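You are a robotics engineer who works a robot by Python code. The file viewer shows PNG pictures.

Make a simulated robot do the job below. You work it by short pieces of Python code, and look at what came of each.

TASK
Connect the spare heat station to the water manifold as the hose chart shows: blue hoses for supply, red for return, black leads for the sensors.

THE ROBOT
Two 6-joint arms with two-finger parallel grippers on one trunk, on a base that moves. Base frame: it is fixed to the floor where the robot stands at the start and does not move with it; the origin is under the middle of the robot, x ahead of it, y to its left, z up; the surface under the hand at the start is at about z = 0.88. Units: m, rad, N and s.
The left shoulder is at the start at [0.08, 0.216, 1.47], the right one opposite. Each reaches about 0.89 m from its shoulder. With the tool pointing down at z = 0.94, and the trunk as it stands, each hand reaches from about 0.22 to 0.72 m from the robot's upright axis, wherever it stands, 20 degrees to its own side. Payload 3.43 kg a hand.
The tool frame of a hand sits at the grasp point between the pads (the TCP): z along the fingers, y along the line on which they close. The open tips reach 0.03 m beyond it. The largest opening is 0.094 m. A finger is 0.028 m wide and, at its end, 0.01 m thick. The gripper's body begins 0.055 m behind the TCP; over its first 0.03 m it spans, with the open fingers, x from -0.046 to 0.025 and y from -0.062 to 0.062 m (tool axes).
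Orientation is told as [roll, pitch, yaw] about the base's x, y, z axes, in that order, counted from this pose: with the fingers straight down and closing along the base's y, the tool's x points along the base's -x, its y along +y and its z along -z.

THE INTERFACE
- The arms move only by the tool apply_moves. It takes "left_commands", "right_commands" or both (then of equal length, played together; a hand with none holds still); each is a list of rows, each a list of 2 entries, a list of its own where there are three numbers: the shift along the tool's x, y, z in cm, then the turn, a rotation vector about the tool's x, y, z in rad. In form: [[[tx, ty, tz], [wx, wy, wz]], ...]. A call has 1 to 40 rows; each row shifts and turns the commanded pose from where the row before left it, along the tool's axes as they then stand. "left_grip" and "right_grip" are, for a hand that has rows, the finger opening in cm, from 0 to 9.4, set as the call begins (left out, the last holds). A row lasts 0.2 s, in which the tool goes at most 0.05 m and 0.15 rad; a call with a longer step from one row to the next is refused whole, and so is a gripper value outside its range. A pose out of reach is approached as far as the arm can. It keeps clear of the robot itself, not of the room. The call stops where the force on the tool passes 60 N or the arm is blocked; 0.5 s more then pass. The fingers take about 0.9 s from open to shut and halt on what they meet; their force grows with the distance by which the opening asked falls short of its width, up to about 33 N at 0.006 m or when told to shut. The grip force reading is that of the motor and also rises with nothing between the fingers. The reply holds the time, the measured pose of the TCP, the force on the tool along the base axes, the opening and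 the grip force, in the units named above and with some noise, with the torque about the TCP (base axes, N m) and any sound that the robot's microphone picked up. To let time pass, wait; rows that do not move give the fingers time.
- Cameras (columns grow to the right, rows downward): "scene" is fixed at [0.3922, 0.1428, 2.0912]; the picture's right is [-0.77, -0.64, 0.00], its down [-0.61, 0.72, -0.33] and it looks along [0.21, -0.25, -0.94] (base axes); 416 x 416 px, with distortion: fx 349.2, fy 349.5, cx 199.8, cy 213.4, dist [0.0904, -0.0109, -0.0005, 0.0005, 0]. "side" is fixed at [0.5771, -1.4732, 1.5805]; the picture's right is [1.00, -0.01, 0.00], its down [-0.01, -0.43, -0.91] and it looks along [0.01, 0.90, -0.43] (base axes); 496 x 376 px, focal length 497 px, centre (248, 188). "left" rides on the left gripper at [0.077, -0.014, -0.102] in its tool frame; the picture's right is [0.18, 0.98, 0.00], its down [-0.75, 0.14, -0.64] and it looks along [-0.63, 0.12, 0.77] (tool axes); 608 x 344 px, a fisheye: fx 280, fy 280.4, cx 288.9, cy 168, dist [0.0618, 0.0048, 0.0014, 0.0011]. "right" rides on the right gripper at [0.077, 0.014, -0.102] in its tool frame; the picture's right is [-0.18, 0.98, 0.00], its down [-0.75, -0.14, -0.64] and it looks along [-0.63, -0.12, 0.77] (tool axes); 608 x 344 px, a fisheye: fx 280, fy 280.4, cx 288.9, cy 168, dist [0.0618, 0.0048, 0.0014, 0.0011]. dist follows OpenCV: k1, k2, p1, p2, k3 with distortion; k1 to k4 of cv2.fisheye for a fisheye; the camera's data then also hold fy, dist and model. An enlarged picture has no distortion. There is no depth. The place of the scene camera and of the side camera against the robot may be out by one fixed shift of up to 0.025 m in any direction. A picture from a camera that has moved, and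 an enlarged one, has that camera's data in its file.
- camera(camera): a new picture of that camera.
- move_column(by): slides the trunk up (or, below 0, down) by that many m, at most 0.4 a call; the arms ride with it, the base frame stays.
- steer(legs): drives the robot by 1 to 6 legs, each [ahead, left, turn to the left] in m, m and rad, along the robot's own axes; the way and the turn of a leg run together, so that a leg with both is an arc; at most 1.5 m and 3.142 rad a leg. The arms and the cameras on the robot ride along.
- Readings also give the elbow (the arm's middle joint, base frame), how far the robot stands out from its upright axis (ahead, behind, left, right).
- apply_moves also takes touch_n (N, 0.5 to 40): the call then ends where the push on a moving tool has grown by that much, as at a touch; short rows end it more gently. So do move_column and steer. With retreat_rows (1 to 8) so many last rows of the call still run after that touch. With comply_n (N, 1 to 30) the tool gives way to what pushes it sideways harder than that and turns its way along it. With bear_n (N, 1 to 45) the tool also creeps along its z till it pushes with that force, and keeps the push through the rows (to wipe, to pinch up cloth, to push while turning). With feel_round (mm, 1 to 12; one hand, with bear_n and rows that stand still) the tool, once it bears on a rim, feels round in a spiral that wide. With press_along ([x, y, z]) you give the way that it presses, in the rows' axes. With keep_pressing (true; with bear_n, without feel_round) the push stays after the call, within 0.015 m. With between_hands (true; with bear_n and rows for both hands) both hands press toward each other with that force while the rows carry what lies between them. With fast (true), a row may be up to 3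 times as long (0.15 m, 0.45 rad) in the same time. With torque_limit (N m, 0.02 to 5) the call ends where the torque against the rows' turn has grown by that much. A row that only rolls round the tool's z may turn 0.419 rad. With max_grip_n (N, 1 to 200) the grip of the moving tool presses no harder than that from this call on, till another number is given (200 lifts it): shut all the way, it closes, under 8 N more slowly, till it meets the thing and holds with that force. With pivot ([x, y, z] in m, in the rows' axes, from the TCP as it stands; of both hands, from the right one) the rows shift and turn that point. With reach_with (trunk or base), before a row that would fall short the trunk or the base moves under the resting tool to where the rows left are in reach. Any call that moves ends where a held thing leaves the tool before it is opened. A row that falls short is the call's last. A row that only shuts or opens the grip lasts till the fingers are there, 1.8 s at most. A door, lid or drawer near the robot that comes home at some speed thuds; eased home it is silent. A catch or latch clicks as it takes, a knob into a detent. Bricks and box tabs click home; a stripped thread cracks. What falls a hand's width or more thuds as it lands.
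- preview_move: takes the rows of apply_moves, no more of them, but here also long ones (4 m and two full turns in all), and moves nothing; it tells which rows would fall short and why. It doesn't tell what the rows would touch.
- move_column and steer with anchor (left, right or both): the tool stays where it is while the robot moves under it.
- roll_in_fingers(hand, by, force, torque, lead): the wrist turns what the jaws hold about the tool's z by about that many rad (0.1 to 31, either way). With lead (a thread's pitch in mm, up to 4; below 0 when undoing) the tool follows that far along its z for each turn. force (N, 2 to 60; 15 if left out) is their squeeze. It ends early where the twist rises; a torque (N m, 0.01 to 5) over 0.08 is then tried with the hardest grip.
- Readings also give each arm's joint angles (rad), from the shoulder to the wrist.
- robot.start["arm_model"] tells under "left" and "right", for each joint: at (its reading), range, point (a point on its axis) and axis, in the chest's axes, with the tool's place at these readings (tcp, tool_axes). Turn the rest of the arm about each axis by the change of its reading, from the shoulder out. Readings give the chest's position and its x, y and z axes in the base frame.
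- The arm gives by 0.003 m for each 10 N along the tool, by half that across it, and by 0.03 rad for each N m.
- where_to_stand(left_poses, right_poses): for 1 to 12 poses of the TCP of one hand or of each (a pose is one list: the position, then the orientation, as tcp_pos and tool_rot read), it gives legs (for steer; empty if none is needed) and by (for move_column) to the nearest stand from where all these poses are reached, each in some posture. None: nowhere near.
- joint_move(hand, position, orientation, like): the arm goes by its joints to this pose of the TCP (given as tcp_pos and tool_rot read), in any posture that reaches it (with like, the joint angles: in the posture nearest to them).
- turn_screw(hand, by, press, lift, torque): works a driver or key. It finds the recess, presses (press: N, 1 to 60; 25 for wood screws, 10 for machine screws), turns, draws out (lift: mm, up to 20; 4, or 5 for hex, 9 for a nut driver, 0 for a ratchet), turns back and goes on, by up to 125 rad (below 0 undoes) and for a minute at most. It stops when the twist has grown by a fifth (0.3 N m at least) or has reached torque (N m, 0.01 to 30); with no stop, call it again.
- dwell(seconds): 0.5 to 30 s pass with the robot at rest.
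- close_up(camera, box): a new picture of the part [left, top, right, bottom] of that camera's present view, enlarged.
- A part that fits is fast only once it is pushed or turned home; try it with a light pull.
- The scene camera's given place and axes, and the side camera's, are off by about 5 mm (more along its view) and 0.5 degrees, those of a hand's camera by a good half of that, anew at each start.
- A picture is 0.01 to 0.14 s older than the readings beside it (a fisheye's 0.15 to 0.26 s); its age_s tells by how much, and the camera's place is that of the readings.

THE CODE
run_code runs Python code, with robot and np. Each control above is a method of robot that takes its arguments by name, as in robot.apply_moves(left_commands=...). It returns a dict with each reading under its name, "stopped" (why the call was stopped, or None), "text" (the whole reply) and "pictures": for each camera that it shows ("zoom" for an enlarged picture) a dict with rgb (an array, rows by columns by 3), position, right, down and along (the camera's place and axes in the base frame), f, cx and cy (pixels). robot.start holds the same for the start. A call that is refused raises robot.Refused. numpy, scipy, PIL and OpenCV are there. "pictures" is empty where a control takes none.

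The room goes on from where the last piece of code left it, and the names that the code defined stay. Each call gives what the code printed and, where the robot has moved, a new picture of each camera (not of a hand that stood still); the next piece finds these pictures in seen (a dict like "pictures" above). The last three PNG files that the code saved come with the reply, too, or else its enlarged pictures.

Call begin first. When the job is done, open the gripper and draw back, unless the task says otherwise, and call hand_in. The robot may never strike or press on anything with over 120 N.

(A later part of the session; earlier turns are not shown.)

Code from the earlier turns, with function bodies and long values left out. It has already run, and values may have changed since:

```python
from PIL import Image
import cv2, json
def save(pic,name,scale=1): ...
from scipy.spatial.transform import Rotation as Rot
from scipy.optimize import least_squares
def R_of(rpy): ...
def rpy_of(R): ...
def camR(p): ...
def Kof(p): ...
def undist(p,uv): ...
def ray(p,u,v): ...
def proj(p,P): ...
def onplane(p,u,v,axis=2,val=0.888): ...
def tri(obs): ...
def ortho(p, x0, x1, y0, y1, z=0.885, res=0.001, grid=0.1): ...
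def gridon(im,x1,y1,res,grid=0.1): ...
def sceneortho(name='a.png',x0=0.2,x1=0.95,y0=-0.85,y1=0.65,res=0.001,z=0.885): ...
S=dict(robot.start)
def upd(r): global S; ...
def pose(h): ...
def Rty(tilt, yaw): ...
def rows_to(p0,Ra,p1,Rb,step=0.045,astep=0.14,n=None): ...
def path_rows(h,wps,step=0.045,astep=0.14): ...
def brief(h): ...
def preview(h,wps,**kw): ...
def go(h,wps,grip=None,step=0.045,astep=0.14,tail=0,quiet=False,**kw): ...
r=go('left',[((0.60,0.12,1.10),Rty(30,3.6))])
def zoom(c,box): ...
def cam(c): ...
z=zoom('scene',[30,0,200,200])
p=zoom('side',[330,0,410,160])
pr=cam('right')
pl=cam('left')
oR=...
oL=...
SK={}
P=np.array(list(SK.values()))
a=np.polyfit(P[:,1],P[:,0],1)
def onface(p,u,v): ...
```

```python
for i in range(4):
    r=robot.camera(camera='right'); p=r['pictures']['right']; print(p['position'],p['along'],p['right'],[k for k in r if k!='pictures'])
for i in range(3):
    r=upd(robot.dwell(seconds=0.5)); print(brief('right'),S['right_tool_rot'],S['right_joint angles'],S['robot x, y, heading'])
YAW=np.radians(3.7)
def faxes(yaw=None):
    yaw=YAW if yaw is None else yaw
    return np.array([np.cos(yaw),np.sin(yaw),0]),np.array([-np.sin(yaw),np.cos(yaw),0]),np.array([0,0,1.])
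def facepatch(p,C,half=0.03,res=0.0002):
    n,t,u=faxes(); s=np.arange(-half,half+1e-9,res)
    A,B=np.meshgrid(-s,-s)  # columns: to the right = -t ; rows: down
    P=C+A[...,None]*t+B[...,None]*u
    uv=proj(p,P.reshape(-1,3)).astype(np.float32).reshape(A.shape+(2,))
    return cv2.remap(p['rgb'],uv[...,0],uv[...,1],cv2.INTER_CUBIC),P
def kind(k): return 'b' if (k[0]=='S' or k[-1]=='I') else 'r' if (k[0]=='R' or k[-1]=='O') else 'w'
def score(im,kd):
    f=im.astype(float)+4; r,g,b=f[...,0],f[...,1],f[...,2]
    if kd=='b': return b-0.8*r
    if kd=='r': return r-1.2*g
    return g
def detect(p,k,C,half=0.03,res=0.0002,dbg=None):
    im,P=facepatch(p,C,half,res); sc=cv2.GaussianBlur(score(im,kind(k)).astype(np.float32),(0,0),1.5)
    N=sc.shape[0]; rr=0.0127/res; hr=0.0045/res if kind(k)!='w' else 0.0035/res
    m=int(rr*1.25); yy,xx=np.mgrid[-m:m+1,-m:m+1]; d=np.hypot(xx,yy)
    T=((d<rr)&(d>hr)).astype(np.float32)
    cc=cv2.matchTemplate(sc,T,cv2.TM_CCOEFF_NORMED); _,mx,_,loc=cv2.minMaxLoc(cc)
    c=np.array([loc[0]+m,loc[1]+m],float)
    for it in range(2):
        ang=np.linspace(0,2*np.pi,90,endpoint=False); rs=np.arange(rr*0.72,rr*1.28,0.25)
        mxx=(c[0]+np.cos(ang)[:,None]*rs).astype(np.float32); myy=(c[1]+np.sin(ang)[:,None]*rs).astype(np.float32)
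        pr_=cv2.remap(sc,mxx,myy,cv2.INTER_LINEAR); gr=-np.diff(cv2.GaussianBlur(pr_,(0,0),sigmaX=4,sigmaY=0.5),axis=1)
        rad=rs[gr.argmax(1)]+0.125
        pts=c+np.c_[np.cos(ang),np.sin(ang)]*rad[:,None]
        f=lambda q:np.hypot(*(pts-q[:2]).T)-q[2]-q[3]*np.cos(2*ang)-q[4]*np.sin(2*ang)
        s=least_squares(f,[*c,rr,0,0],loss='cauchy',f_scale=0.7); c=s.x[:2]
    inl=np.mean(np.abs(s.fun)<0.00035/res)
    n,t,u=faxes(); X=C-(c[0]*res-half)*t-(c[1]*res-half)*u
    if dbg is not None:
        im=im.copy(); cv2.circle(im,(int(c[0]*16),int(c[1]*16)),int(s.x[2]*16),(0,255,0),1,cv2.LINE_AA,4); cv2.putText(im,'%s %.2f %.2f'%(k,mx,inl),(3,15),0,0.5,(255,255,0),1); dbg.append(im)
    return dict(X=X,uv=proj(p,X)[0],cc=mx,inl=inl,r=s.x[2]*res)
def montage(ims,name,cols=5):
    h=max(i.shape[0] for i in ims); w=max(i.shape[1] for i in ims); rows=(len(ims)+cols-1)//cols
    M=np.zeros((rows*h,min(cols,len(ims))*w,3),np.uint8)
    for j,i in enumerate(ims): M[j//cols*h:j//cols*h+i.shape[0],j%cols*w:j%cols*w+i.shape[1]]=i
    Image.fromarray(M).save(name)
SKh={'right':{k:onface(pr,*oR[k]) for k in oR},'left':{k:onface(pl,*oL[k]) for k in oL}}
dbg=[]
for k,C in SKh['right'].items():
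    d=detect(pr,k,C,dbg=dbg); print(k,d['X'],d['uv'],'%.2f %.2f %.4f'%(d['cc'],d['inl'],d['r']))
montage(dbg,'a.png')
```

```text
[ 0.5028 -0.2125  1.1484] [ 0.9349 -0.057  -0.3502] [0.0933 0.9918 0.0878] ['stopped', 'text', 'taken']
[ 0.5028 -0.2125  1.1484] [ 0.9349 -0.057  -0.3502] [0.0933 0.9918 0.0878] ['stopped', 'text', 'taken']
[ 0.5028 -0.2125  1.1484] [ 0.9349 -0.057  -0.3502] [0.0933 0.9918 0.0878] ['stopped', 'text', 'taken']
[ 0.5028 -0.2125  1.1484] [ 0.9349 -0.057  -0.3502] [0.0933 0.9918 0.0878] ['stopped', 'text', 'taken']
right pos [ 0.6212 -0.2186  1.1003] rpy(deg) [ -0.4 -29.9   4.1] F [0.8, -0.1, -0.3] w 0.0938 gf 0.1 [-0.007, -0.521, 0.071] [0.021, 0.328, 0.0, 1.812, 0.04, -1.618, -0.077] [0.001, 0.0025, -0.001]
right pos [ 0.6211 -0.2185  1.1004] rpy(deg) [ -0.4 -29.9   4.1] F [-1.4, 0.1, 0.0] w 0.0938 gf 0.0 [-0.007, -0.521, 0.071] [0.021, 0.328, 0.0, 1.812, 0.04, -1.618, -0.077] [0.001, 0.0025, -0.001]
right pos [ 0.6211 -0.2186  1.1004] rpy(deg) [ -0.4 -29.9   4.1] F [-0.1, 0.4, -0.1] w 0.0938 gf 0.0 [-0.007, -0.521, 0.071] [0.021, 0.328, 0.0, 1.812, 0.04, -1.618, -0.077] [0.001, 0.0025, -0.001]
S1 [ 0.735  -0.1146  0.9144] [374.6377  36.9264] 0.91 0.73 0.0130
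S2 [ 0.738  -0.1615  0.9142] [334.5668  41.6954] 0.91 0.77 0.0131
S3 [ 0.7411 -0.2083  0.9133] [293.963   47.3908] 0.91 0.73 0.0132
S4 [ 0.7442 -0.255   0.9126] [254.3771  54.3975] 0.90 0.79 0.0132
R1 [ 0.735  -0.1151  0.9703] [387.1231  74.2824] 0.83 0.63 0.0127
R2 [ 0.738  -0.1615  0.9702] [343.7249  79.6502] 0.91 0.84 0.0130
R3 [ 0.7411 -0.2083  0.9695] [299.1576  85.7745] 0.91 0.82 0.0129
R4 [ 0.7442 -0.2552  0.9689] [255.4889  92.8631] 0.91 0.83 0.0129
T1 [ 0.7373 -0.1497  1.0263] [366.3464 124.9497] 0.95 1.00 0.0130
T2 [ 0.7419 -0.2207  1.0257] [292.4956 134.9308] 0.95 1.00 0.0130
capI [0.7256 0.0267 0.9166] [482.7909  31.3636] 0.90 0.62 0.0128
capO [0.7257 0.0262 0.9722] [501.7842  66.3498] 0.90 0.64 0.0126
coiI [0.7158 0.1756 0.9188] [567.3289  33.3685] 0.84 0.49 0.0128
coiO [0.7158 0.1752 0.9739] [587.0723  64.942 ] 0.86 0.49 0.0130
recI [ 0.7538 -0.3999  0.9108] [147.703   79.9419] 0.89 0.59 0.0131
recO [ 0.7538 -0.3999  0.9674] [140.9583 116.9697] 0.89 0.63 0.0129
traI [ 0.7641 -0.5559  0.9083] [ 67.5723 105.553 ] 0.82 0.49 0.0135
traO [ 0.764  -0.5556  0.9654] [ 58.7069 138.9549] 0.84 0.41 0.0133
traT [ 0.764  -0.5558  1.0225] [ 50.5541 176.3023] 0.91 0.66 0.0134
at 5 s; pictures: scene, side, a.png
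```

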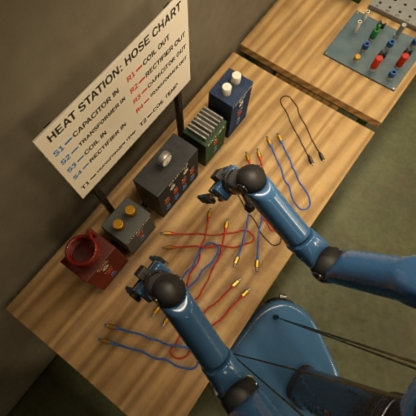

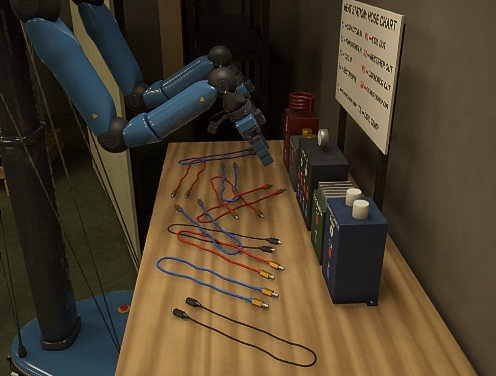

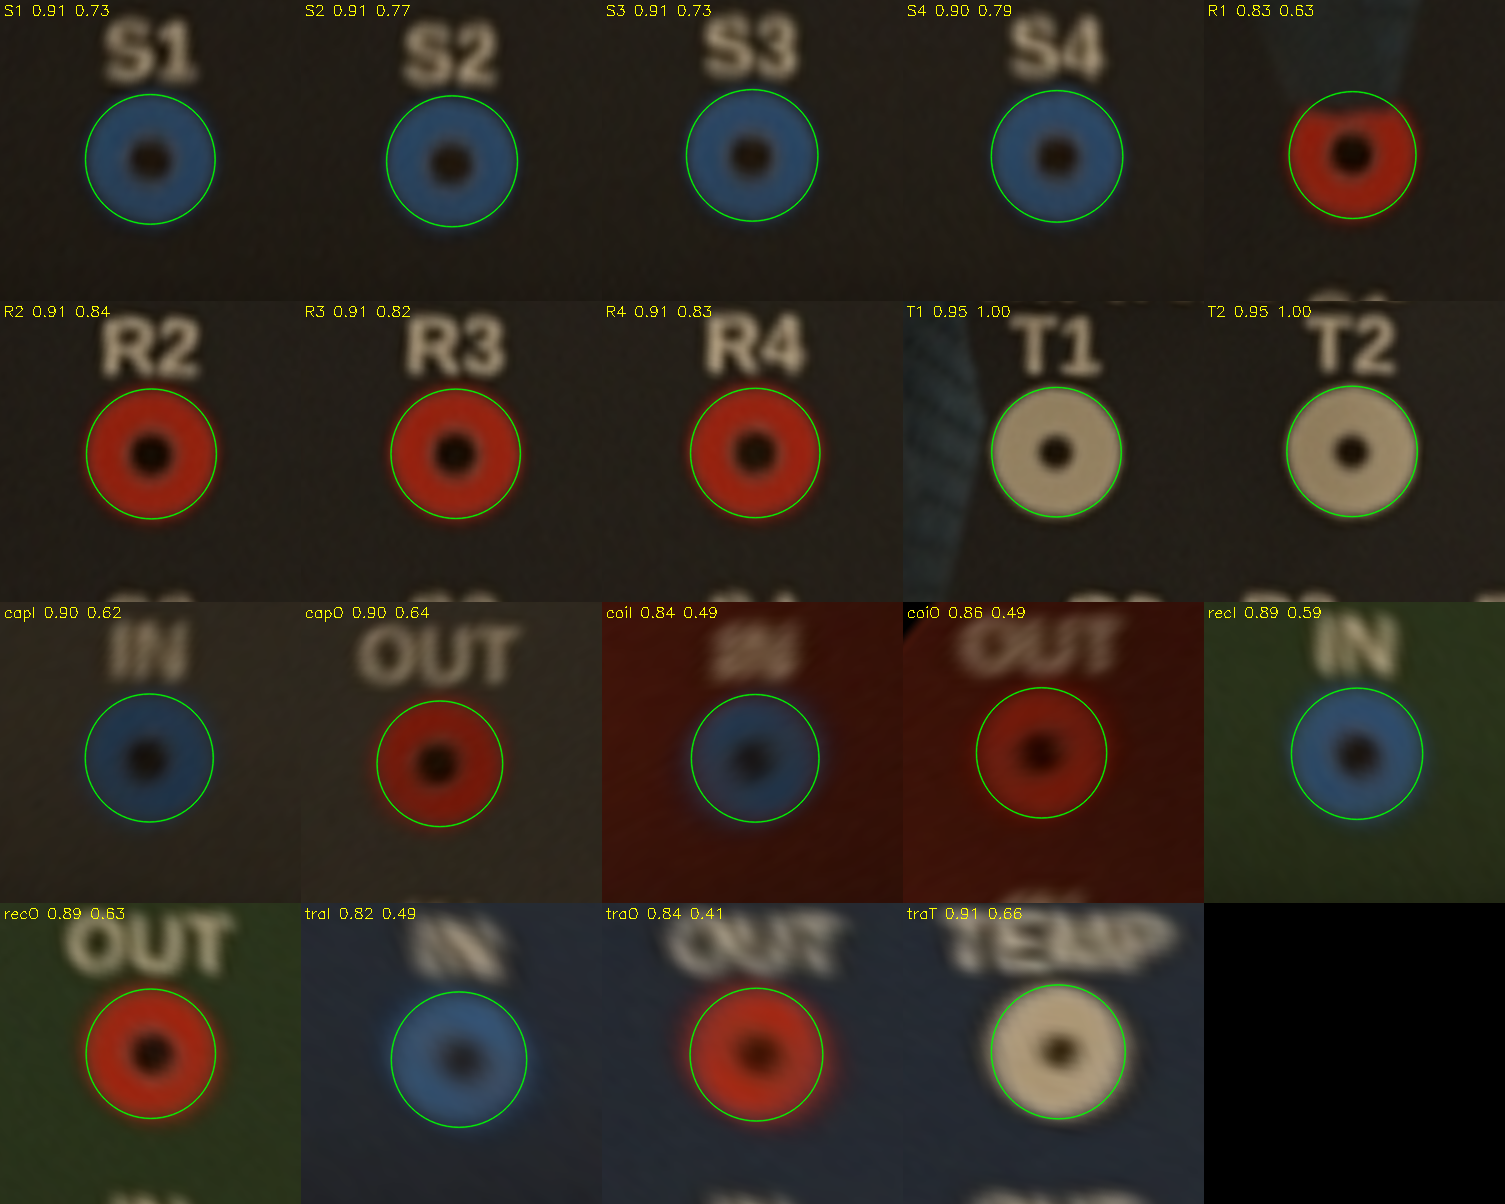

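```python
pl2=cam('left'); print(pl2['position'],pl['position'],pl2['along'],pl['along'],pl2['age_s'])
dbg=[]
for k,C in SKh['left'].items():
    d=detect(pl2,k,C,dbg=dbg); print(k,d['X'],d['uv'],oL[k],'%.2f %.2f %.4f'%(d['cc'],d['inl'],d['r']))
save(pl2,'a.png',2); print(brief('left'))
```

```text
[0.4851 0.0961 1.1516] [0.4851 0.0959 1.1521] [ 0.9207  0.1781 -0.3472] [ 0.921   0.179  -0.3459] 0.23
S1 [ 0.735  -0.1162  0.9282] [88.9357 33.8567] (89, 40) 0.91 0.78 0.0122
S2 [ 0.738  -0.1613  0.9281] [60.4712 33.5255] (61, 40) 0.91 0.64 0.0124
S3 [ 0.741  -0.2068  0.9275] [34.9391 33.5056] (35, 40) 0.90 0.67 0.0124
S4 [ 0.744  -0.2521  0.9277] [11.9512 34.2746] (12, 40) 0.90 0.71 0.0123
R1 [ 0.7351 -0.1162  0.9818] [69.8373 68.4049] (69, 74) 0.91 0.71 0.0122
R2 [ 0.7381 -0.1618  0.9816] [40.6167 66.9748] (41, 73) 0.90 0.63 0.0122
R3 [ 0.741  -0.2071  0.9814] [14.941  66.1152] (15, 73) 0.89 0.49 0.0124
T1 [ 0.7373 -0.1497  1.0356] [ 28.1532 107.1047] (28, 113) 0.95 0.99 0.0124
capI [0.726  0.0217 0.929 ] [194.2954  40.654 ] (193, 48) 0.92 0.80 0.0123
capO [0.726  0.0216 0.9825] [180.9068  77.7993] (181, 84) 0.92 0.86 0.0121
coiI [0.7164 0.1672 0.9297] [322.1384  60.3256] (321, 67) 0.90 0.79 0.0123
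coiO [0.7164 0.1672 0.983 ] [320.5607  98.5525] (319, 106) 0.88 0.68 0.0122
coiT [0.7164 0.1674 1.0365] [318.5108 145.0999] (317, 152) 0.94 0.92 0.0122
left pos [0.6006 0.1181 1.1015] rpy(deg) [  0.2 -30.    3.4] F [-0.6, 0.2, -0.2] w 0.0939 gf 0.1
at 5 s; pictures: a.png
```

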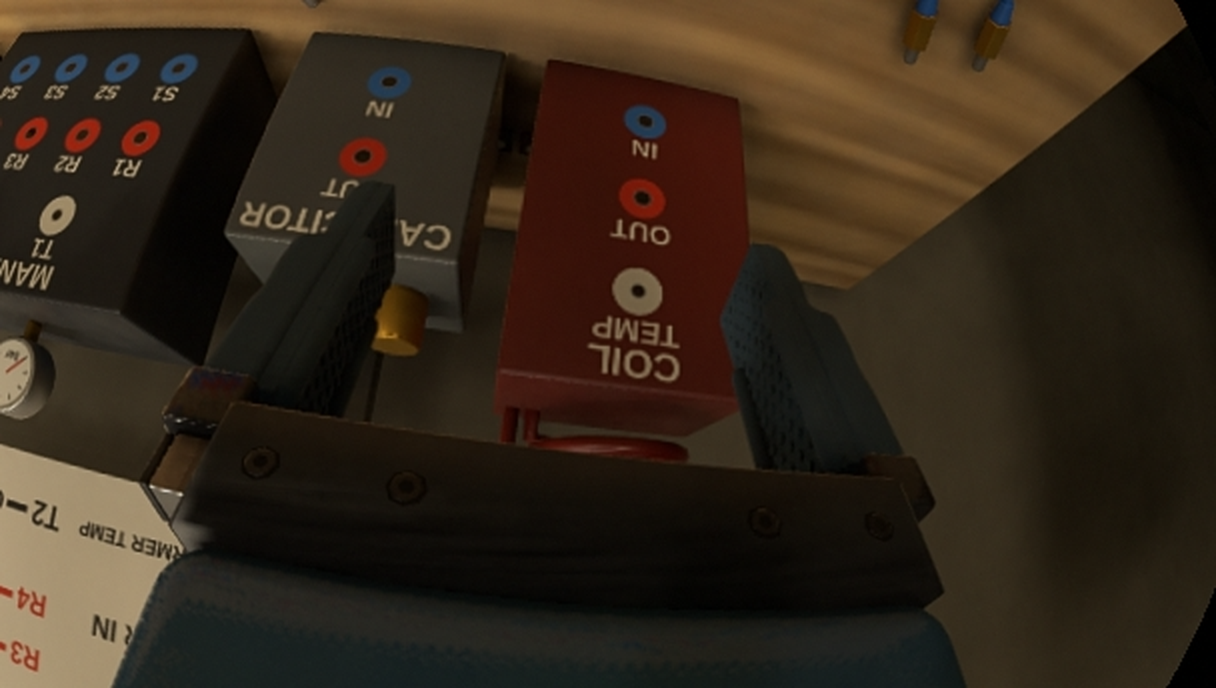

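```python
def rest(s=0.5): return upd(robot.dwell(seconds=s))
def shot(h,box=None):
    p=cam(h) if box is None else zoom(h,box)
    p=dict(p); p['hand']=h; p['tp'],p['tR']=pose(h); p['w']=S[h+'_width']; return p
def Rtyr(tilt,yaw,roll=0): # roll about the heading axis
    return Rot.from_euler('z',yaw,degrees=True).as_matrix()@Rot.from_euler('x',roll,degrees=True).as_matrix()@Rty(tilt,0)
groups=dict(man=['S1','S2','S3','S4','R1','R2','R3','R4','T1','T2'],cap=['capI','capO'],coi=['coiI','coiO','coiT'],rec=['recI','recO'],tra=['traI','traO','traT'])
SK0={}
for k in SK:
    y=SK[k][1]
    z={'b':0.925,'r':0.98,'w':1.035}[kind(k)]
    SK0[k]=np.array([0.7274-0.066*y+0.003,y,z])
CAL={'left':[],'right':[]}
def visible(p,uv): return 12<uv[0]<p['rgb'].shape[1]-12 and 12<uv[1]<p['rgb'].shape[0]-12
def collect(h):
    rest(0.6); p=shot(h); obs={}
    for g,ks in groups.items():
        uv=proj(p,np.array([SK0[k] for k in ks]))
        ok=[k for k,q in zip(ks,uv) if 10<q[0]<590 and 8<q[1]<215]
        if not ok: continue
        uv=proj(p,np.array([SK0[k] for k in ok])); lo=uv.min(0)-32; hi=uv.max(0)+32
        lo=np.maximum(lo,0); hi=np.minimum(hi,[608,344])
        try: z=shot(h,[*lo,*hi])
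        except robot.Refused as e: print(e); continue
        for k in ok:
            d=detect(z,k,SK0[k],half=0.032)
            if d['cc']>0.8 and d['inl']>0.8 and visible(z,d['uv']): obs[k]=(undist(z,[d['uv']])[0],d['X'],d['r'])
    CAL[h].append(dict(p=p,obs=obs)); print(len(obs),list(obs))
go('left',[((0.55,0.30,1.12),Rty(30,3.6))],quiet=True)
PR=[((0.62,-0.22,1.10),30,4,0),((0.66,-0.19,1.02),30,4,0),((0.66,-0.12,1.05),40,20,0),((0.64,-0.05,1.07),30,25,10),((0.56,-0.15,1.04),40,0,-15),((0.66,-0.28,1.06),40,15,15),((0.67,-0.38,1.04),30,4,0),((0.66,-0.48,1.07),40,-10,0),((0.60,-0.42,1.12),35,-25,-15),((0.64,-0.30,1.12),20,-15,10),((0.67,-0.22,0.99),35,4,0)]
for pos,t,y,ro in PR:
    r=preview('right',[(pos,Rtyr(t,y,ro))])
    if 'every row' not in r['text']: print('skip',pos,r['text']); continue
    go('right',[(pos,Rtyr(t,y,ro))]); collect('right')
```

```text
right pos [ 0.6206 -0.2184  1.0997] rpy(deg) [  0.2 -30.2   3.8] F [0.0, 0.1, 0.4] w 0.0938 gf 0.1 | err mm [ 0.6  1.6 -0.3] rad 0.005
18 ['S1', 'S2', 'S3', 'S4', 'R2', 'R3', 'R4', 'T1', 'T2', 'capI', 'capO', 'coiI', 'coiO', 'recI', 'recO', 'traI', 'traO', 'traT']
right pos [ 0.6573 -0.1909  1.0192] rpy(deg) [  0.3 -29.8   4. ] F [-0.6, -0.2, -0.1] w 0.0938 gf 0.1 | err mm [-2.7 -0.9 -0.8] rad 0.007
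11 ['S1', 'S2', 'S3', 'S4', 'R2', 'R3', 'capI', 'capO', 'recI', 'recO', 'traO']
right pos [ 0.662  -0.12    1.0488] rpy(deg) [ -0.2 -39.9  19.9] F [0.2, 0.8, 0.0] w 0.0938 gf 0.0 | err mm [ 2.   0.  -1.2] rad 0.005
14 ['S1', 'S2', 'S3', 'S4', 'R1', 'R2', 'R3', 'R4', 'T2', 'capI', 'capO', 'coiI', 'coiO', 'coiT']
right pos [ 0.6375 -0.0515  1.0714] rpy(deg) [ 11.5 -29.3  19.5] F [-0.6, 0.5, -0.1] w 0.0938 gf 0.0 | err mm [-2.5 -1.5  1.4] rad 0.005
14 ['S1', 'S2', 'S3', 'S4', 'R1', 'R2', 'R3', 'R4', 'T1', 'T2', 'capI', 'capO', 'coiI', 'coiO']
right pos [ 0.5602 -0.148   1.0401] rpy(deg) [-19.1 -38.7  12.1] F [0.2, -0.8, -0.4] w 0.0938 gf 0.0 | err mm [0.2 2.  0.1] rad 0.006
19 ['S1', 'S2', 'S3', 'S4', 'R1', 'R2', 'R3', 'R4', 'T1', 'T2', 'capI', 'coiI', 'coiO', 'coiT', 'recI', 'recO', 'traI', 'traO', 'traT']
right pos [ 0.6581 -0.2836  1.06  ] rpy(deg) [ 19.1 -38.    2.8] F [0.1, 0.2, 0.0] w 0.0938 gf 0.0 | err mm [-1.9 -3.6  0. ] rad 0.006
14 ['S1', 'S2', 'S3', 'S4', 'R1', 'R2', 'R3', 'R4', 'T2', 'capO', 'coiO', 'coiT', 'recI', 'recO']
right pos [ 0.6708 -0.3797  1.0387] rpy(deg) [  0.3 -30.1   4. ] F [0.6, -0.3, -0.8] w 0.0938 gf 0.0 | err mm [ 0.8  0.3 -1.3] rad 0.005
13 ['S1', 'S2', 'S3', 'S4', 'R1', 'R2', 'R3', 'R4', 'T1', 'T2', 'recI', 'recO', 'traO']
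right pos [ 0.6589 -0.4806  1.0706] rpy(deg) [ -0.3 -40.3  -9.7] F [-0.3, 0.1, 0.0] w 0.0938 gf 0.1 | err mm [-1.1 -0.6  0.6] rad 0.007
5 ['R4', 'recO', 'traI', 'traO', 'traT']
right pos [ 0.6002 -0.4203  1.1214] rpy(deg) [-18.1 -33.4 -15.2] F [0.0, -0.1, -0.4] w 0.0938 gf 0.1 | err mm [ 0.2 -0.3  1.4] rad 0.010
7 ['S4', 'R4', 'recI', 'recO', 'traI', 'traO', 'traT']
right pos [ 0.6391 -0.2971  1.1196] rpy(deg) [ 10.8 -19.4 -18.4] F [-0.1, 0.1, -0.3] w 0.0938 gf 0.1 | err mm [-0.9  2.9 -0.4] rad 0.006
10 ['S2', 'S3', 'S4', 'R1', 'R2', 'R3', 'R4', 'T1', 'recI', 'recO']
right pos [ 0.6701 -0.2216  0.9905] rpy(deg) [ -0.4 -34.9   4.1] F [0.3, 0.0, -0.7] w 0.0938 gf 0.0 | err mm [ 0.1 -1.6  0.5] rad 0.007
11 ['S1', 'S2', 'S3', 'S4', 'R3', 'R4', 'capI', 'capO', 'recI', 'recO', 'traO']
at 25 s; pictures: scene, right, left, side, 122_zoom.png, 123_zoom.png, 124_zoom.png
```

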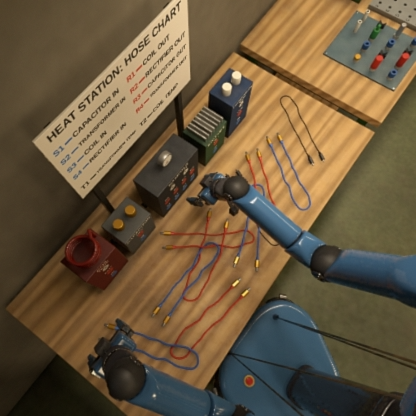

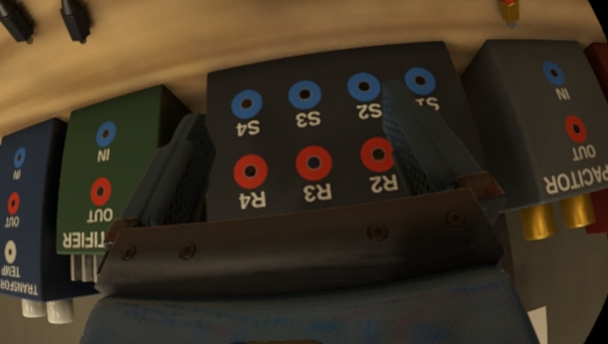

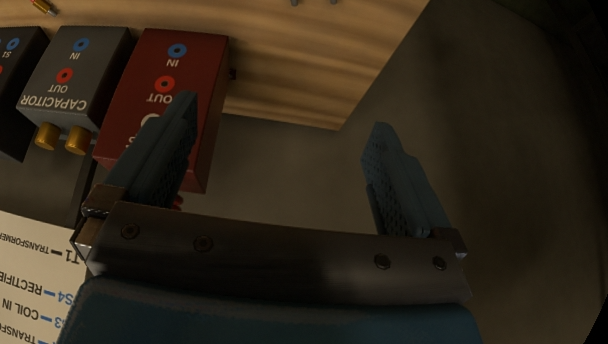

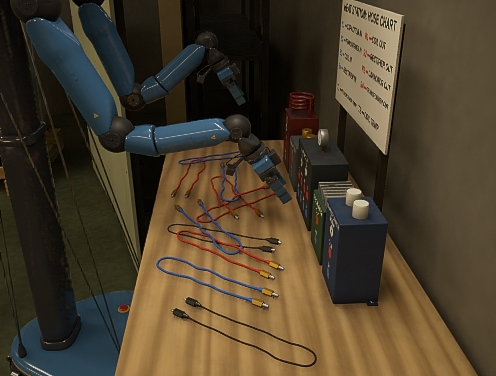

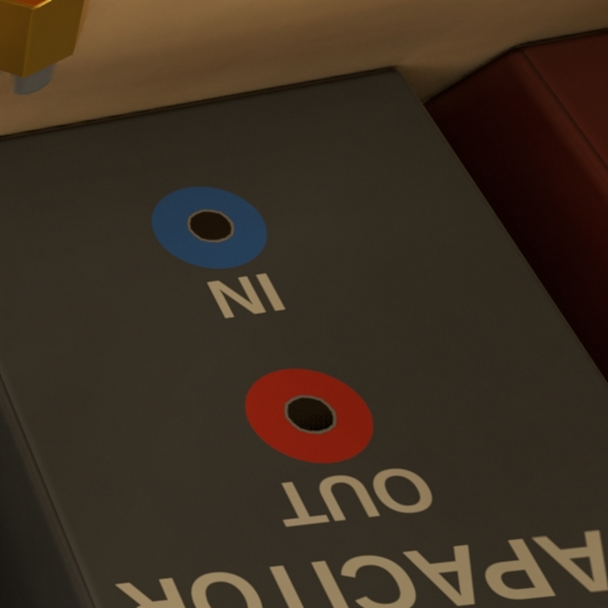

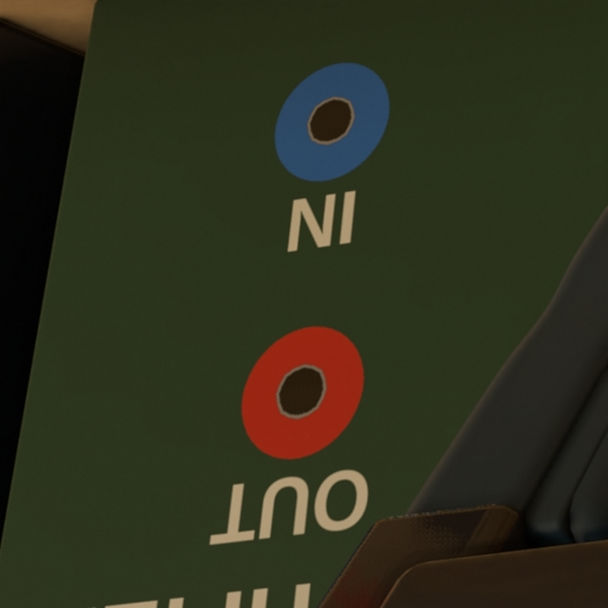

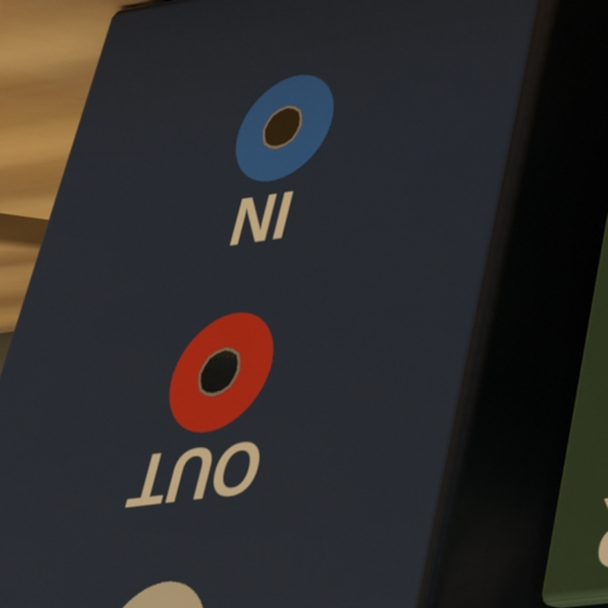

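```python
go('right',[((0.58,-0.25,1.08),Rty(30,3.6)),((0.55,-0.42,1.12),Rty(30,3.6))],quiet=True)
PL=[((0.60,0.12,1.10),30,4,0),((0.64,0.17,1.02),30,4,0),((0.64,0.10,1.05),40,20,0),((0.62,0.20,1.07),30,-20,-10),((0.56,0.05,1.04),40,0,15),((0.65,0.02,1.0),35,4,0),((0.65,-0.05,1.06),40,-20,-15),((0.66,-0.14,1.05),35,4,0),((0.60,-0.10,1.12),35,-25,15),((0.62,0.05,1.12),20,15,-10),((0.66,-0.12,0.99),35,0,0)]
for pos,t,y,ro in PL:
    r=preview('left',[(pos,Rtyr(t,y,ro))])
    if 'every row' not in r['text']: print('skip',pos,r['text']); continue
    go('left',[(pos,Rtyr(t,y,ro))]); collect('left')
go('left',[((0.56,0.0,1.08),Rty(30,3.6)),((0.55,0.30,1.12),Rty(30,3.6))],quiet=True); rest()
keys=list(SK0)
def ba(hands,verbose=True):
    def unpack(x): return {h:x[6*i:6*i+6] for i,h in enumerate(hands)},x[6*len(hands):].reshape(-1,3)
    def f(x,detail=False):
        E,P=unpack(x); res=[]; det=[]
        for h in hands:
            dR=Rot.from_rotvec(E[h][3:]).as_matrix()
            for c in CAL[h]:
                Rc=camR(c['p']); o=c['p']['position']+Rc@E[h][:3]; Rc=Rc@dR; rr=[]
                for k,(xy,_,_) in c['obs'].items():
                    X=(P[keys.index(k)]-o)@Rc; d=np.array([*xy,1]); d/=np.linalg.norm(d)
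                    rr.append(np.cross(d,X)*1000)
                res+=rr; det.append((h,np.array(rr)))
            res.append(E[h][:3]/0.003*0.1); res.append(E[h][3:]/0.005*0.1)
        res.append((P-np.array([SK0[k] for k in keys])).ravel()*0.5)
        return det if detail else np.concatenate(res)
    x0=np.r_[np.zeros(6*len(hands)),np.array([SK0[k] for k in keys]).ravel()]
    s=least_squares(f,x0,loss='soft_l1',f_scale=0.3,x_scale=0.001); E,P=unpack(s.x)
    if verbose:
        print(E)
        for h,rr in f(s.x,True): print(h,len(rr),'rms %.2f'%np.sqrt((rr**2).sum(1).mean()),rr.mean(0).round(2))
    return E,{k:P[i] for i,k in enumerate(keys)}
Er,Pr=ba(['right']); El,Pl=ba(['left']); Eb,Pb=ba(['right','left'])
for k in keys: print(k,Pr[k],Pl[k],Pb[k])
```

```text
left pos [0.6007 0.1206 1.1021] rpy(deg) [ -0.2 -29.8   4. ] F [-0.2, 0.2, -0.8] w 0.0939 gf 0.0 | err mm [0.7 0.6 2.1] rad 0.005
13 ['S1', 'S2', 'S3', 'S4', 'R1', 'R2', 'R3', 'T1', 'capI', 'capO', 'coiI', 'coiO', 'coiT']
left pos [0.6381 0.1703 1.0207] rpy(deg) [  0.1 -30.    4.3] F [-0.8, -0.1, -0.2] w 0.0939 gf 0.1 | err mm [-1.9  0.3  0.7] rad 0.006
4 ['capI', 'capO', 'coiI', 'coiO']
left pos [0.6402 0.1009 1.049 ] rpy(deg) [ -0.2 -40.1  20.2] F [0.8, -0.9, -0.6] w 0.0939 gf 0.0 | err mm [ 0.2  0.9 -1. ] rad 0.004
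4 ['capO', 'coiI', 'coiO', 'coiT']
left pos [0.6221 0.1993 1.069 ] rpy(deg) [-11.3 -29.4 -14.5] F [0.2, 0.0, -1.0] w 0.0939 gf 0.1 | err mm [ 2.1 -0.7 -1. ] rad 0.004
18 ['S1', 'S2', 'S3', 'S4', 'R1', 'R2', 'R3', 'R4', 'T1', 'T2', 'capI', 'coiI', 'coiO', 'coiT', 'recI', 'recO', 'traI', 'traO']
left pos [0.5583 0.0503 1.0413] rpy(deg) [ 19.3 -38.7 -12. ] F [-0.1, 0.4, -0.9] w 0.0939 gf 0.3 | err mm [-1.7  0.3  1.3] rad 0.008
13 ['S1', 'S2', 'S3', 'S4', 'R1', 'R2', 'R3', 'R4', 'T2', 'capI', 'capO', 'coiI', 'coiO']
left pos [0.6501 0.0215 0.9992] rpy(deg) [  0.1 -34.7   4. ] F [-0.6, 0.1, 0.0] w 0.0939 gf 0.0 | err mm [ 0.1  1.5 -0.8] rad 0.006
10 ['S1', 'S2', 'S3', 'R1', 'R2', 'R3', 'T1', 'capI', 'capO', 'coiI']
left pos [ 0.6501 -0.0514  1.0613] rpy(deg) [-19.1 -38.6  -7.8] F [0.2, -0.5, -0.2] w 0.0939 gf 0.0 | err mm [ 0.1 -1.4  1.3] rad 0.004
16 ['S1', 'S2', 'S3', 'S4', 'R1', 'R2', 'R3', 'R4', 'T1', 'capI', 'capO', 'recI', 'recO', 'traI', 'traO', 'traT']
left pos [ 0.6591 -0.1418  1.0493] rpy(deg) [  0.3 -34.8   4. ] F [0.3, 0.0, 0.0] w 0.0939 gf 0.1 | err mm [-0.9 -1.8 -0.7] rad 0.006
15 ['S1', 'S2', 'S3', 'S4', 'R1', 'R2', 'R4', 'T1', 'capI', 'capO', 'coiI', 'coiO', 'coiT', 'recI', 'recO']
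left pos [ 0.5985 -0.0993  1.1213] rpy(deg) [ 17.8 -33.8 -35.4] F [-0.2, -0.5, -0.1] w 0.0939 gf 0.0 | err mm [-1.5  0.7  1.3] rad 0.007
16 ['S1', 'S2', 'S3', 'S4', 'R1', 'R2', 'R3', 'T1', 'T2', 'capO', 'coiT', 'recI', 'recO', 'traI', 'traO', 'traT']
left pos [0.6218 0.0503 1.1199] rpy(deg) [-10.8 -20.1  18.6] F [0.1, -0.6, 0.8] w 0.0939 gf 0.1 | err mm [ 1.8  0.3 -0.1] rad 0.008
9 ['S1', 'R1', 'R2', 'R3', 'T1', 'T2', 'capI', 'capO', 'coiI']
left pos [ 0.6596 -0.1204  0.9905] rpy(deg) [ -0.1 -34.6   0.3] F [0.2, 0.1, -0.6] w 0.0939 gf 0.1 | err mm [-0.4 -0.4  0.5] rad 0.008
10 ['S1', 'S2', 'S4', 'R1', 'R2', 'R4', 'capI', 'coiI', 'coiO', 'recI']
{'right': array([-0.0015,  0.0019,  0.0047,  0.0043, -0.0019, -0.0022])}
right 18 rms 1.07 [-0.2  -0.92 -0.35]
right 11 rms 0.28 [-0.07 -0.08  0.02]
right 14 rms 0.81 [-0.43  0.29  0.19]
right 14 rms 0.85 [-0.1   0.68  0.2 ]
right 19 rms 0.54 [ 0.36 -0.15  0.01]
right 14 rms 0.80 [ 0.63 -0.06 -0.08]
right 13 rms 0.54 [-0.04  0.47  0.15]
right 5 rms 0.38 [-0.04 -0.19 -0.09]
right 7 rms 0.99 [-0.06  0.72  0.13]
right 10 rms 0.60 [-0.38 -0.   -0.01]
right 11 rms 0.29 [ 0.05 -0.01 -0.02]
{'left': array([ 0.0047,  0.0008,  0.0005,  0.0013, -0.0047,  0.0042])}
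left 13 rms 0.74 [-0.56  0.03 -0.35]
left 4 rms 1.35 [0.4  1.08 0.42]
left 4 rms 0.64 [ 0.48 -0.31 -0.11]
left 18 rms 0.37 [0.23 0.01 0.19]
left 13 rms 0.33 [-0.12  0.03  0.05]
left 10 rms 0.17 [-0.01 -0.11 -0.03]
left 16 rms 0.33 [-0.13  0.11 -0.07]
left 15 rms 1.08 [0.05 0.89 0.18]
left 16 rms 0.30 [-0.04 -0.17 -0.07]
left 9 rms 0.52 [ 0.13 -0.43 -0.21]
left 10 rms 0.54 [ 0.07 -0.13  0.06]
{'right': array([ 0.0003,  0.0045,  0.0048,  0.0027, -0.0039, -0.0025]), 'left': array([ 0.005 , -0.    ,  0.0008,  0.002 , -0.006 ,  0.0034])}
right 18 rms 1.00 [-0.25 -0.82 -0.18]
right 11 rms 0.47 [-0.08 -0.09  0.05]
right 14 rms 0.91 [-0.7   0.24  0.17]
right 14 rms 1.71 [-0.4   1.5   0.37]
right 19 rms 0.68 [ 0.48 -0.12 -0.08]
right 14 rms 0.97 [ 0.62 -0.17 -0.15]
right 13 rms 0.21 [-0.11  0.02  0.05]
right 5 rms 0.61 [-0.01 -0.17 -0.11]
right 7 rms 0.83 [0.13 0.49 0.  ]
right 10 rms 1.00 [0.19 0.76 0.24]
right 11 rms 0.41 [ 0.09 -0.27 -0.13]
left 13 rms 0.64 [-0.45  0.01 -0.26]
left 4 rms 1.33 [0.64 0.86 0.45]
left 4 rms 0.95 [ 0.77 -0.46 -0.13]
left 18 rms 0.46 [0.29 0.   0.24]
left 13 rms 0.35 [-0.19 -0.21 -0.08]
left 10 rms 0.36 [ 0.04 -0.3  -0.08]
left 16 rms 0.38 [-0.11  0.22 -0.04]
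left 15 rms 1.32 [0.04 1.22 0.3 ]
left 16 rms 0.28 [-0.08 -0.18 -0.08]
left 9 rms 0.29 [ 0.18 -0.14 -0.04]
left 10 rms 0.59 [-0.05 -0.01  0.01]
S1 [ 0.7358 -0.1196  0.9196] [ 0.7399 -0.1178  0.9216] [ 0.7389 -0.1178  0.9212]
S2 [ 0.7385 -0.1651  0.9194] [ 0.7427 -0.1642  0.9213] [ 0.7414 -0.164   0.9212]
S3 [ 0.7412 -0.2109  0.9192] [ 0.7453 -0.2107  0.9212] [ 0.7438 -0.21    0.9211]
S4 [ 0.7444 -0.2568  0.9187] [ 0.7479 -0.2571  0.921 ] [ 0.7463 -0.2562  0.9211]
R1 [ 0.7363 -0.1197  0.9743] [ 0.7398 -0.1178  0.9769] [ 0.7392 -0.118   0.9762]
R2 [ 0.7391 -0.1652  0.974 ] [ 0.7425 -0.1642  0.9767] [ 0.7416 -0.164   0.9762]
R3 [ 0.7417 -0.2109  0.9738] [ 0.7446 -0.21    0.9767] [ 0.744  -0.21    0.9762]
T1 [ 0.7389 -0.1535  1.0288] [ 0.7418 -0.1523  1.0319] [ 0.7411 -0.1523  1.0312]
capI [0.7274 0.0194 0.9204] [0.7317 0.0236 0.9224] [0.7314 0.0231 0.9215]
capO [0.7276 0.0192 0.9749] [0.7322 0.0235 0.9773] [0.7317 0.0232 0.9764]
coiI [0.7173 0.1658 0.9217] [0.7233 0.1736 0.9228] [0.7232 0.173  0.9215]
coiO [0.7182 0.1665 0.9757] [0.7228 0.1734 0.978 ] [0.7231 0.1729 0.9766]
R4 [ 0.7443 -0.2567  0.9739] [ 0.7483 -0.2576  0.9764] [ 0.7463 -0.2563  0.9764]
T2 [ 0.7431 -0.223   1.0287] [ 0.7454 -0.2221  1.0319] [ 0.7448 -0.222   1.0313]
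recI [ 0.753  -0.3977  0.9179] [ 0.7558 -0.3993  0.9208] [ 0.7538 -0.3971  0.9212]
recO [ 0.7528 -0.3973  0.9733] [ 0.7558 -0.3992  0.9762] [ 0.7538 -0.3968  0.9764]
traI [ 0.7601 -0.5471  0.918 ] [ 0.7637 -0.5491  0.9206] [ 0.7614 -0.5464  0.9211]
traO [ 0.7615 -0.5478  0.9726] [ 0.7638 -0.5496  0.9758] [ 0.7617 -0.5466  0.9761]
traT [ 0.7613 -0.5476  1.028 ] [ 0.7621 -0.5471  1.0315] [ 0.7611 -0.5461  1.0313]
coiT [0.7192 0.1672 1.0299] [0.7234 0.1735 1.0328] [0.7234 0.173  1.0317]
at 53 s; pictures: scene, right, side, 206_zoom.png, 207_zoom.png, 208_zoom.png
```

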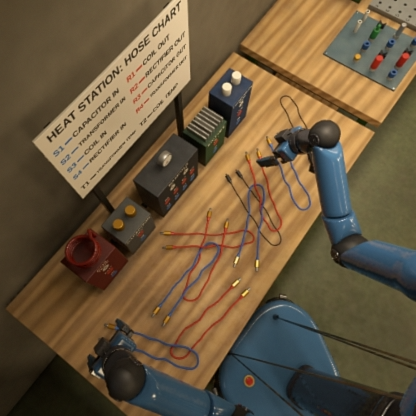

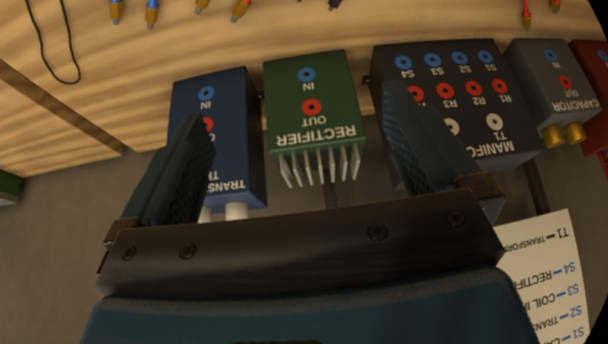

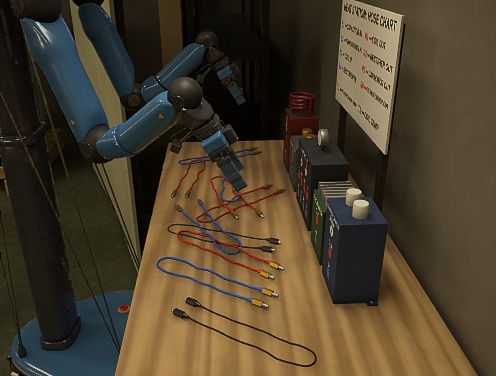

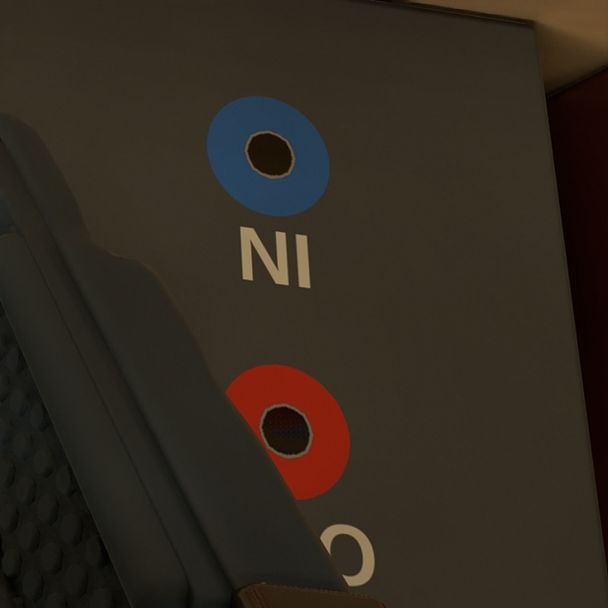

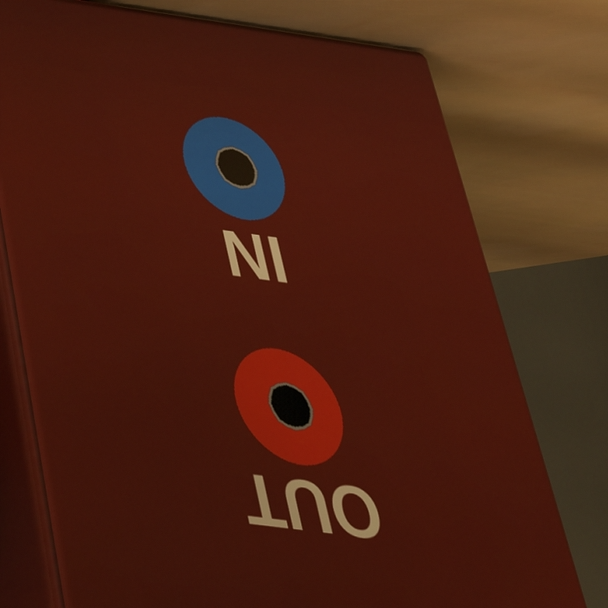

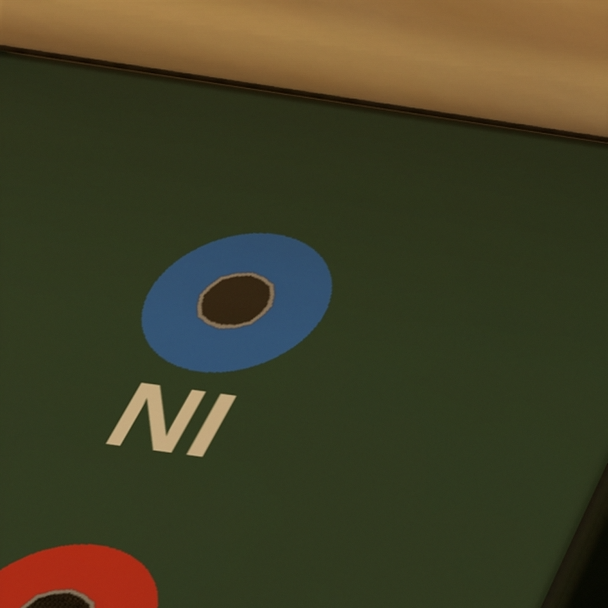

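```python
P=np.array([Pb[k] for k in keys]); a=np.polyfit(P[:,1],P[:,0],1); YAW=np.arctan(-a[0]); YD=np.degrees(YAW); print(a,YD,np.abs(np.polyval(a,P[:,1])-P[:,0]).max())
SK={k:np.array([np.polyval(a,Pb[k][1]),Pb[k][1],{'b':0.9212,'r':0.9762,'w':1.0313}[kind(k)]]) for k in keys}
EX=dict(Eb)
def fix(p,h=None):
    h=h or p['hand']; q=dict(p); Rc=camR(p); q['position']=np.array(p['position'])+Rc@EX[h][:3]
    Rc=Rc@Rot.from_rotvec(EX[h][3:]).as_matrix(); q['right'],q['down'],q['along']=Rc.T; return q
def look(h,box=None): return fix(shot(h,box))
def look_at(h,P,half=50):
    p=look(h); u,v=proj(p,P)[0]; u=np.clip(u,half,608-half); v=np.clip(v,half,344-half)
    return look(h,[u-half,v-half,u+half,v+half])
# ring radius
print([np.mean([c['obs'][k][2] for c in CAL['right'] if k in c['obs']]).round(4) for k in ['S1','R2','T1']])
z=look_at('right',SK['recI'],45); im,PP=facepatch(z,SK['recI']-[0,0,0.02],half=0.04,res=0.0001)
for i in range(0,801,100): cv2.line(im,(0,i),(15,i),(255,255,255)); cv2.putText(im,'%.3f'%PP[i,0,2],(18,i+4),0,0.45,(255,255,255),1)
Image.fromarray(im).save('a.png')
ps=cam('side'); u,v=proj(ps,pose('right')[0])[0]; z=zoom('side',[u-50,v-65,u+40,v+25]); save(z,'b.png',2)
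# fixed camera shifts
ps=zoom('scene',[140,160,210,230]); 
print([ (k,(detect(ps,k,SK[k]+[0.015,0.005,0],half=0.06,res=0.0004)['uv'])) for k in ['T1']])
save(ps,'c.png',2); print(ps['f'],ps['cx'],ps['cy'])
```

```text
[-0.0531  0.7327] 3.037137631009672 0.000503289918728167
[np.float64(0.0129), np.float64(0.013), np.float64(0.0129)]
[('T1', array([192.6497, 160.5996]))]
2080.1 355.2 317.1
at 53 s; pictures: a.png, b.png, c.png
```

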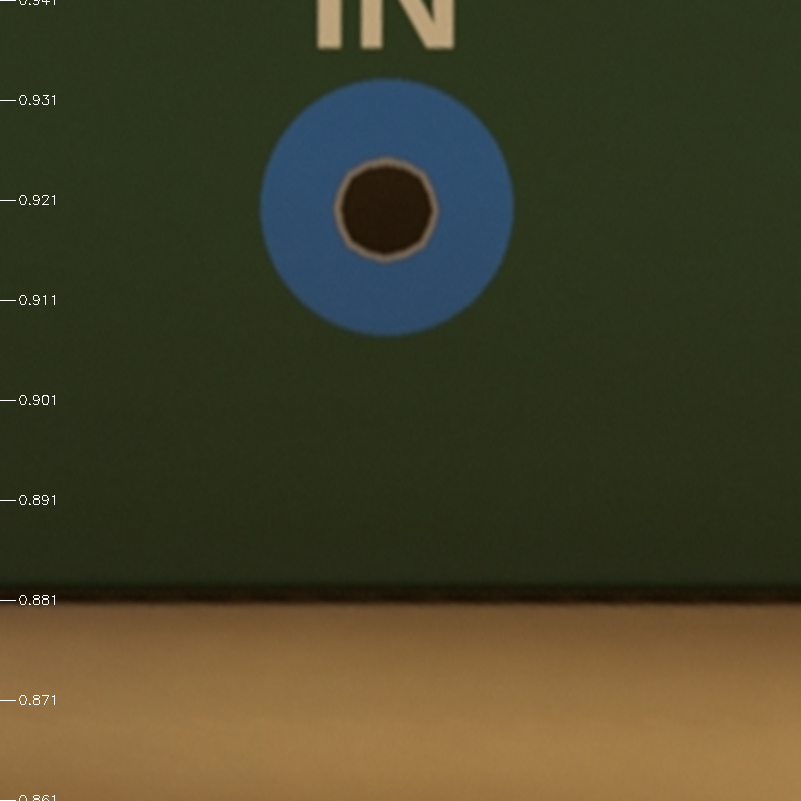

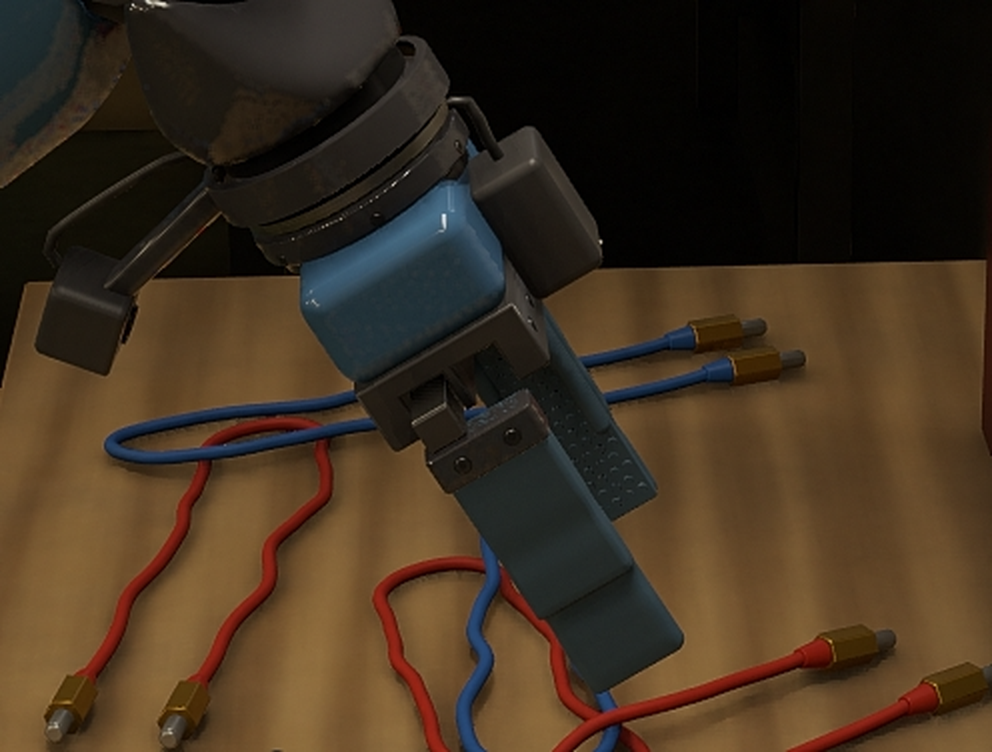

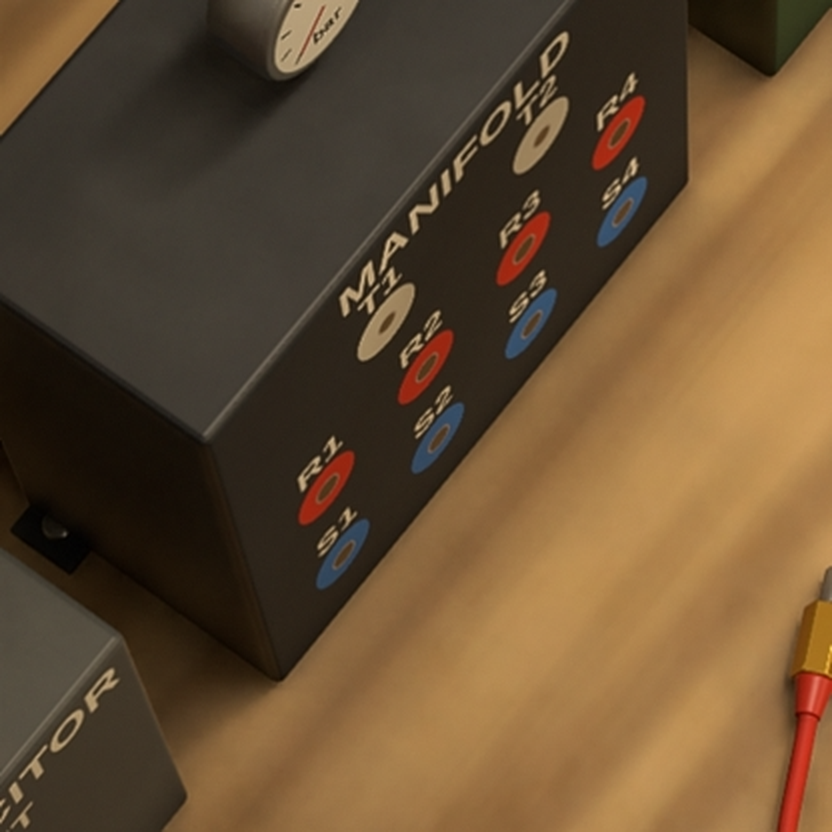

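```python
ZT=0.8812
go('right',[((0.48,-0.62,1.15),Rty(30,-20))],quiet=True); go('left',[((0.48,0.48,1.15),Rty(30,25))],quiet=True); rest()
def calfixed(c,off,half,res):
    obs=[]; dbg=[]; full=cam(c)
    for g,ks in groups.items():
        uv=proj(full,np.array([SK[k]+off for k in ks])).mean(0); hw=35 if c=='scene' else 42
        z=zoom(c,[uv[0]-hw,uv[1]-hw,uv[0]+hw,uv[1]+hw])
        for k in ks:
            d=detect(z,k,SK[k]+off,half=half,res=res,dbg=dbg)
            if d['cc']>0.7 and d['inl']>0.5: obs.append((k,undist(z,[d['uv']])[0]))
    Rc=camR(full)
    def f(x):
        o=full['position']+Rc@x[:3]; R=Rc@Rot.from_rotvec(x[3:]).as_matrix(); res=[]
        for k,xy in obs:
            d=np.array([*xy,1]); d/=np.linalg.norm(d); res.append(np.cross(d,(SK[k]-o)@R)*1000)
        return np.r_[np.concatenate(res),x[:3]/0.015*0.3,x[3:]/0.008*0.3]
    s=least_squares(f,np.zeros(6),loss='soft_l1',f_scale=0.5,x_scale=0.001); print(c,len(obs),s.x,np.abs(s.fun[:-6]).max(),s.fun[:-6].std())
    return s.x,dbg
x,dbg=calfixed('scene',np.array([0.015,0.005,0]),0.036,0.0003); EX['scene']=x; montage(dbg,'b.png',7)
def fzoom(c,box): return fix(zoom(c,box),c)
def fzoom_at(c,P,half=35):
    full=fix(FULL[c],c); u,v=proj(full,P)[0]; H,W=full['rgb'].shape[:2]; u=np.clip(u,half,W-half); v=np.clip(v,half,H-half)
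    return fzoom(c,[u-half,v-half,u+half,v+half])
FULL={c:cam(c) for c in ('scene','side')}; EX['side']=np.zeros(6)
def top(name='a.png',x0=0.27,x1=0.80,y0=-0.85,y1=0.45,res=0.001,z=ZT+0.005,tile=0.27,grid=0.1):
    nx=int(np.ceil((x1-x0)/tile)); ny=int(np.ceil((y1-y0)/tile)); H=len(np.arange(x1,x0,-res)); W=len(np.arange(y1,y0,-res))
    out=np.zeros((H,W,3),np.uint8); full=fix(FULL['scene'],'scene')
    for i in range(nx):
        for j in range(ny):
            r0,r1=H*i//nx,H*(i+1)//nx; c0,c1=W*j//ny,W*(j+1)//ny
            xa,xb=x1-r1*res,x1-r0*res; ya,yb=y1-c1*res,y1-c0*res
            uv=proj(full,[[xa,ya,z],[xa,yb,z],[xb,ya,z],[xb,yb,z]]); lo=np.clip(uv.min(0)-4,0,416); hi=np.clip(uv.max(0)+4,0,416)
            p=fzoom('scene',[*lo,*hi]); out[r0:r1,c0:c1]=ortho(p,xa-res/2,xb,ya-res/2,yb,z,res)[:r1-r0,:c1-c0]
    if name: Image.fromarray(gridon(out,x1,y1,res,grid)).save(name)
    return out
T0=top()
z=fzoom_at('side',SK['S2'],42); im=z['rgb'].copy()
for k in keys:
    u,v=proj(z,SK[k])[0]; cv2.circle(im,(int(u),int(v)),2,(0,255,0),-1)
Image.fromarray(im).resize((992,992)).save('c.png'); zs=z
```

```text
scene 20 [ 0.0084  0.0021  0.0091 -0.0053  0.0015  0.0064] 0.39876950218220575 0.12445260637992937
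at 57 s; pictures: scene, right, left, side, b.png, a.png, c.png
```

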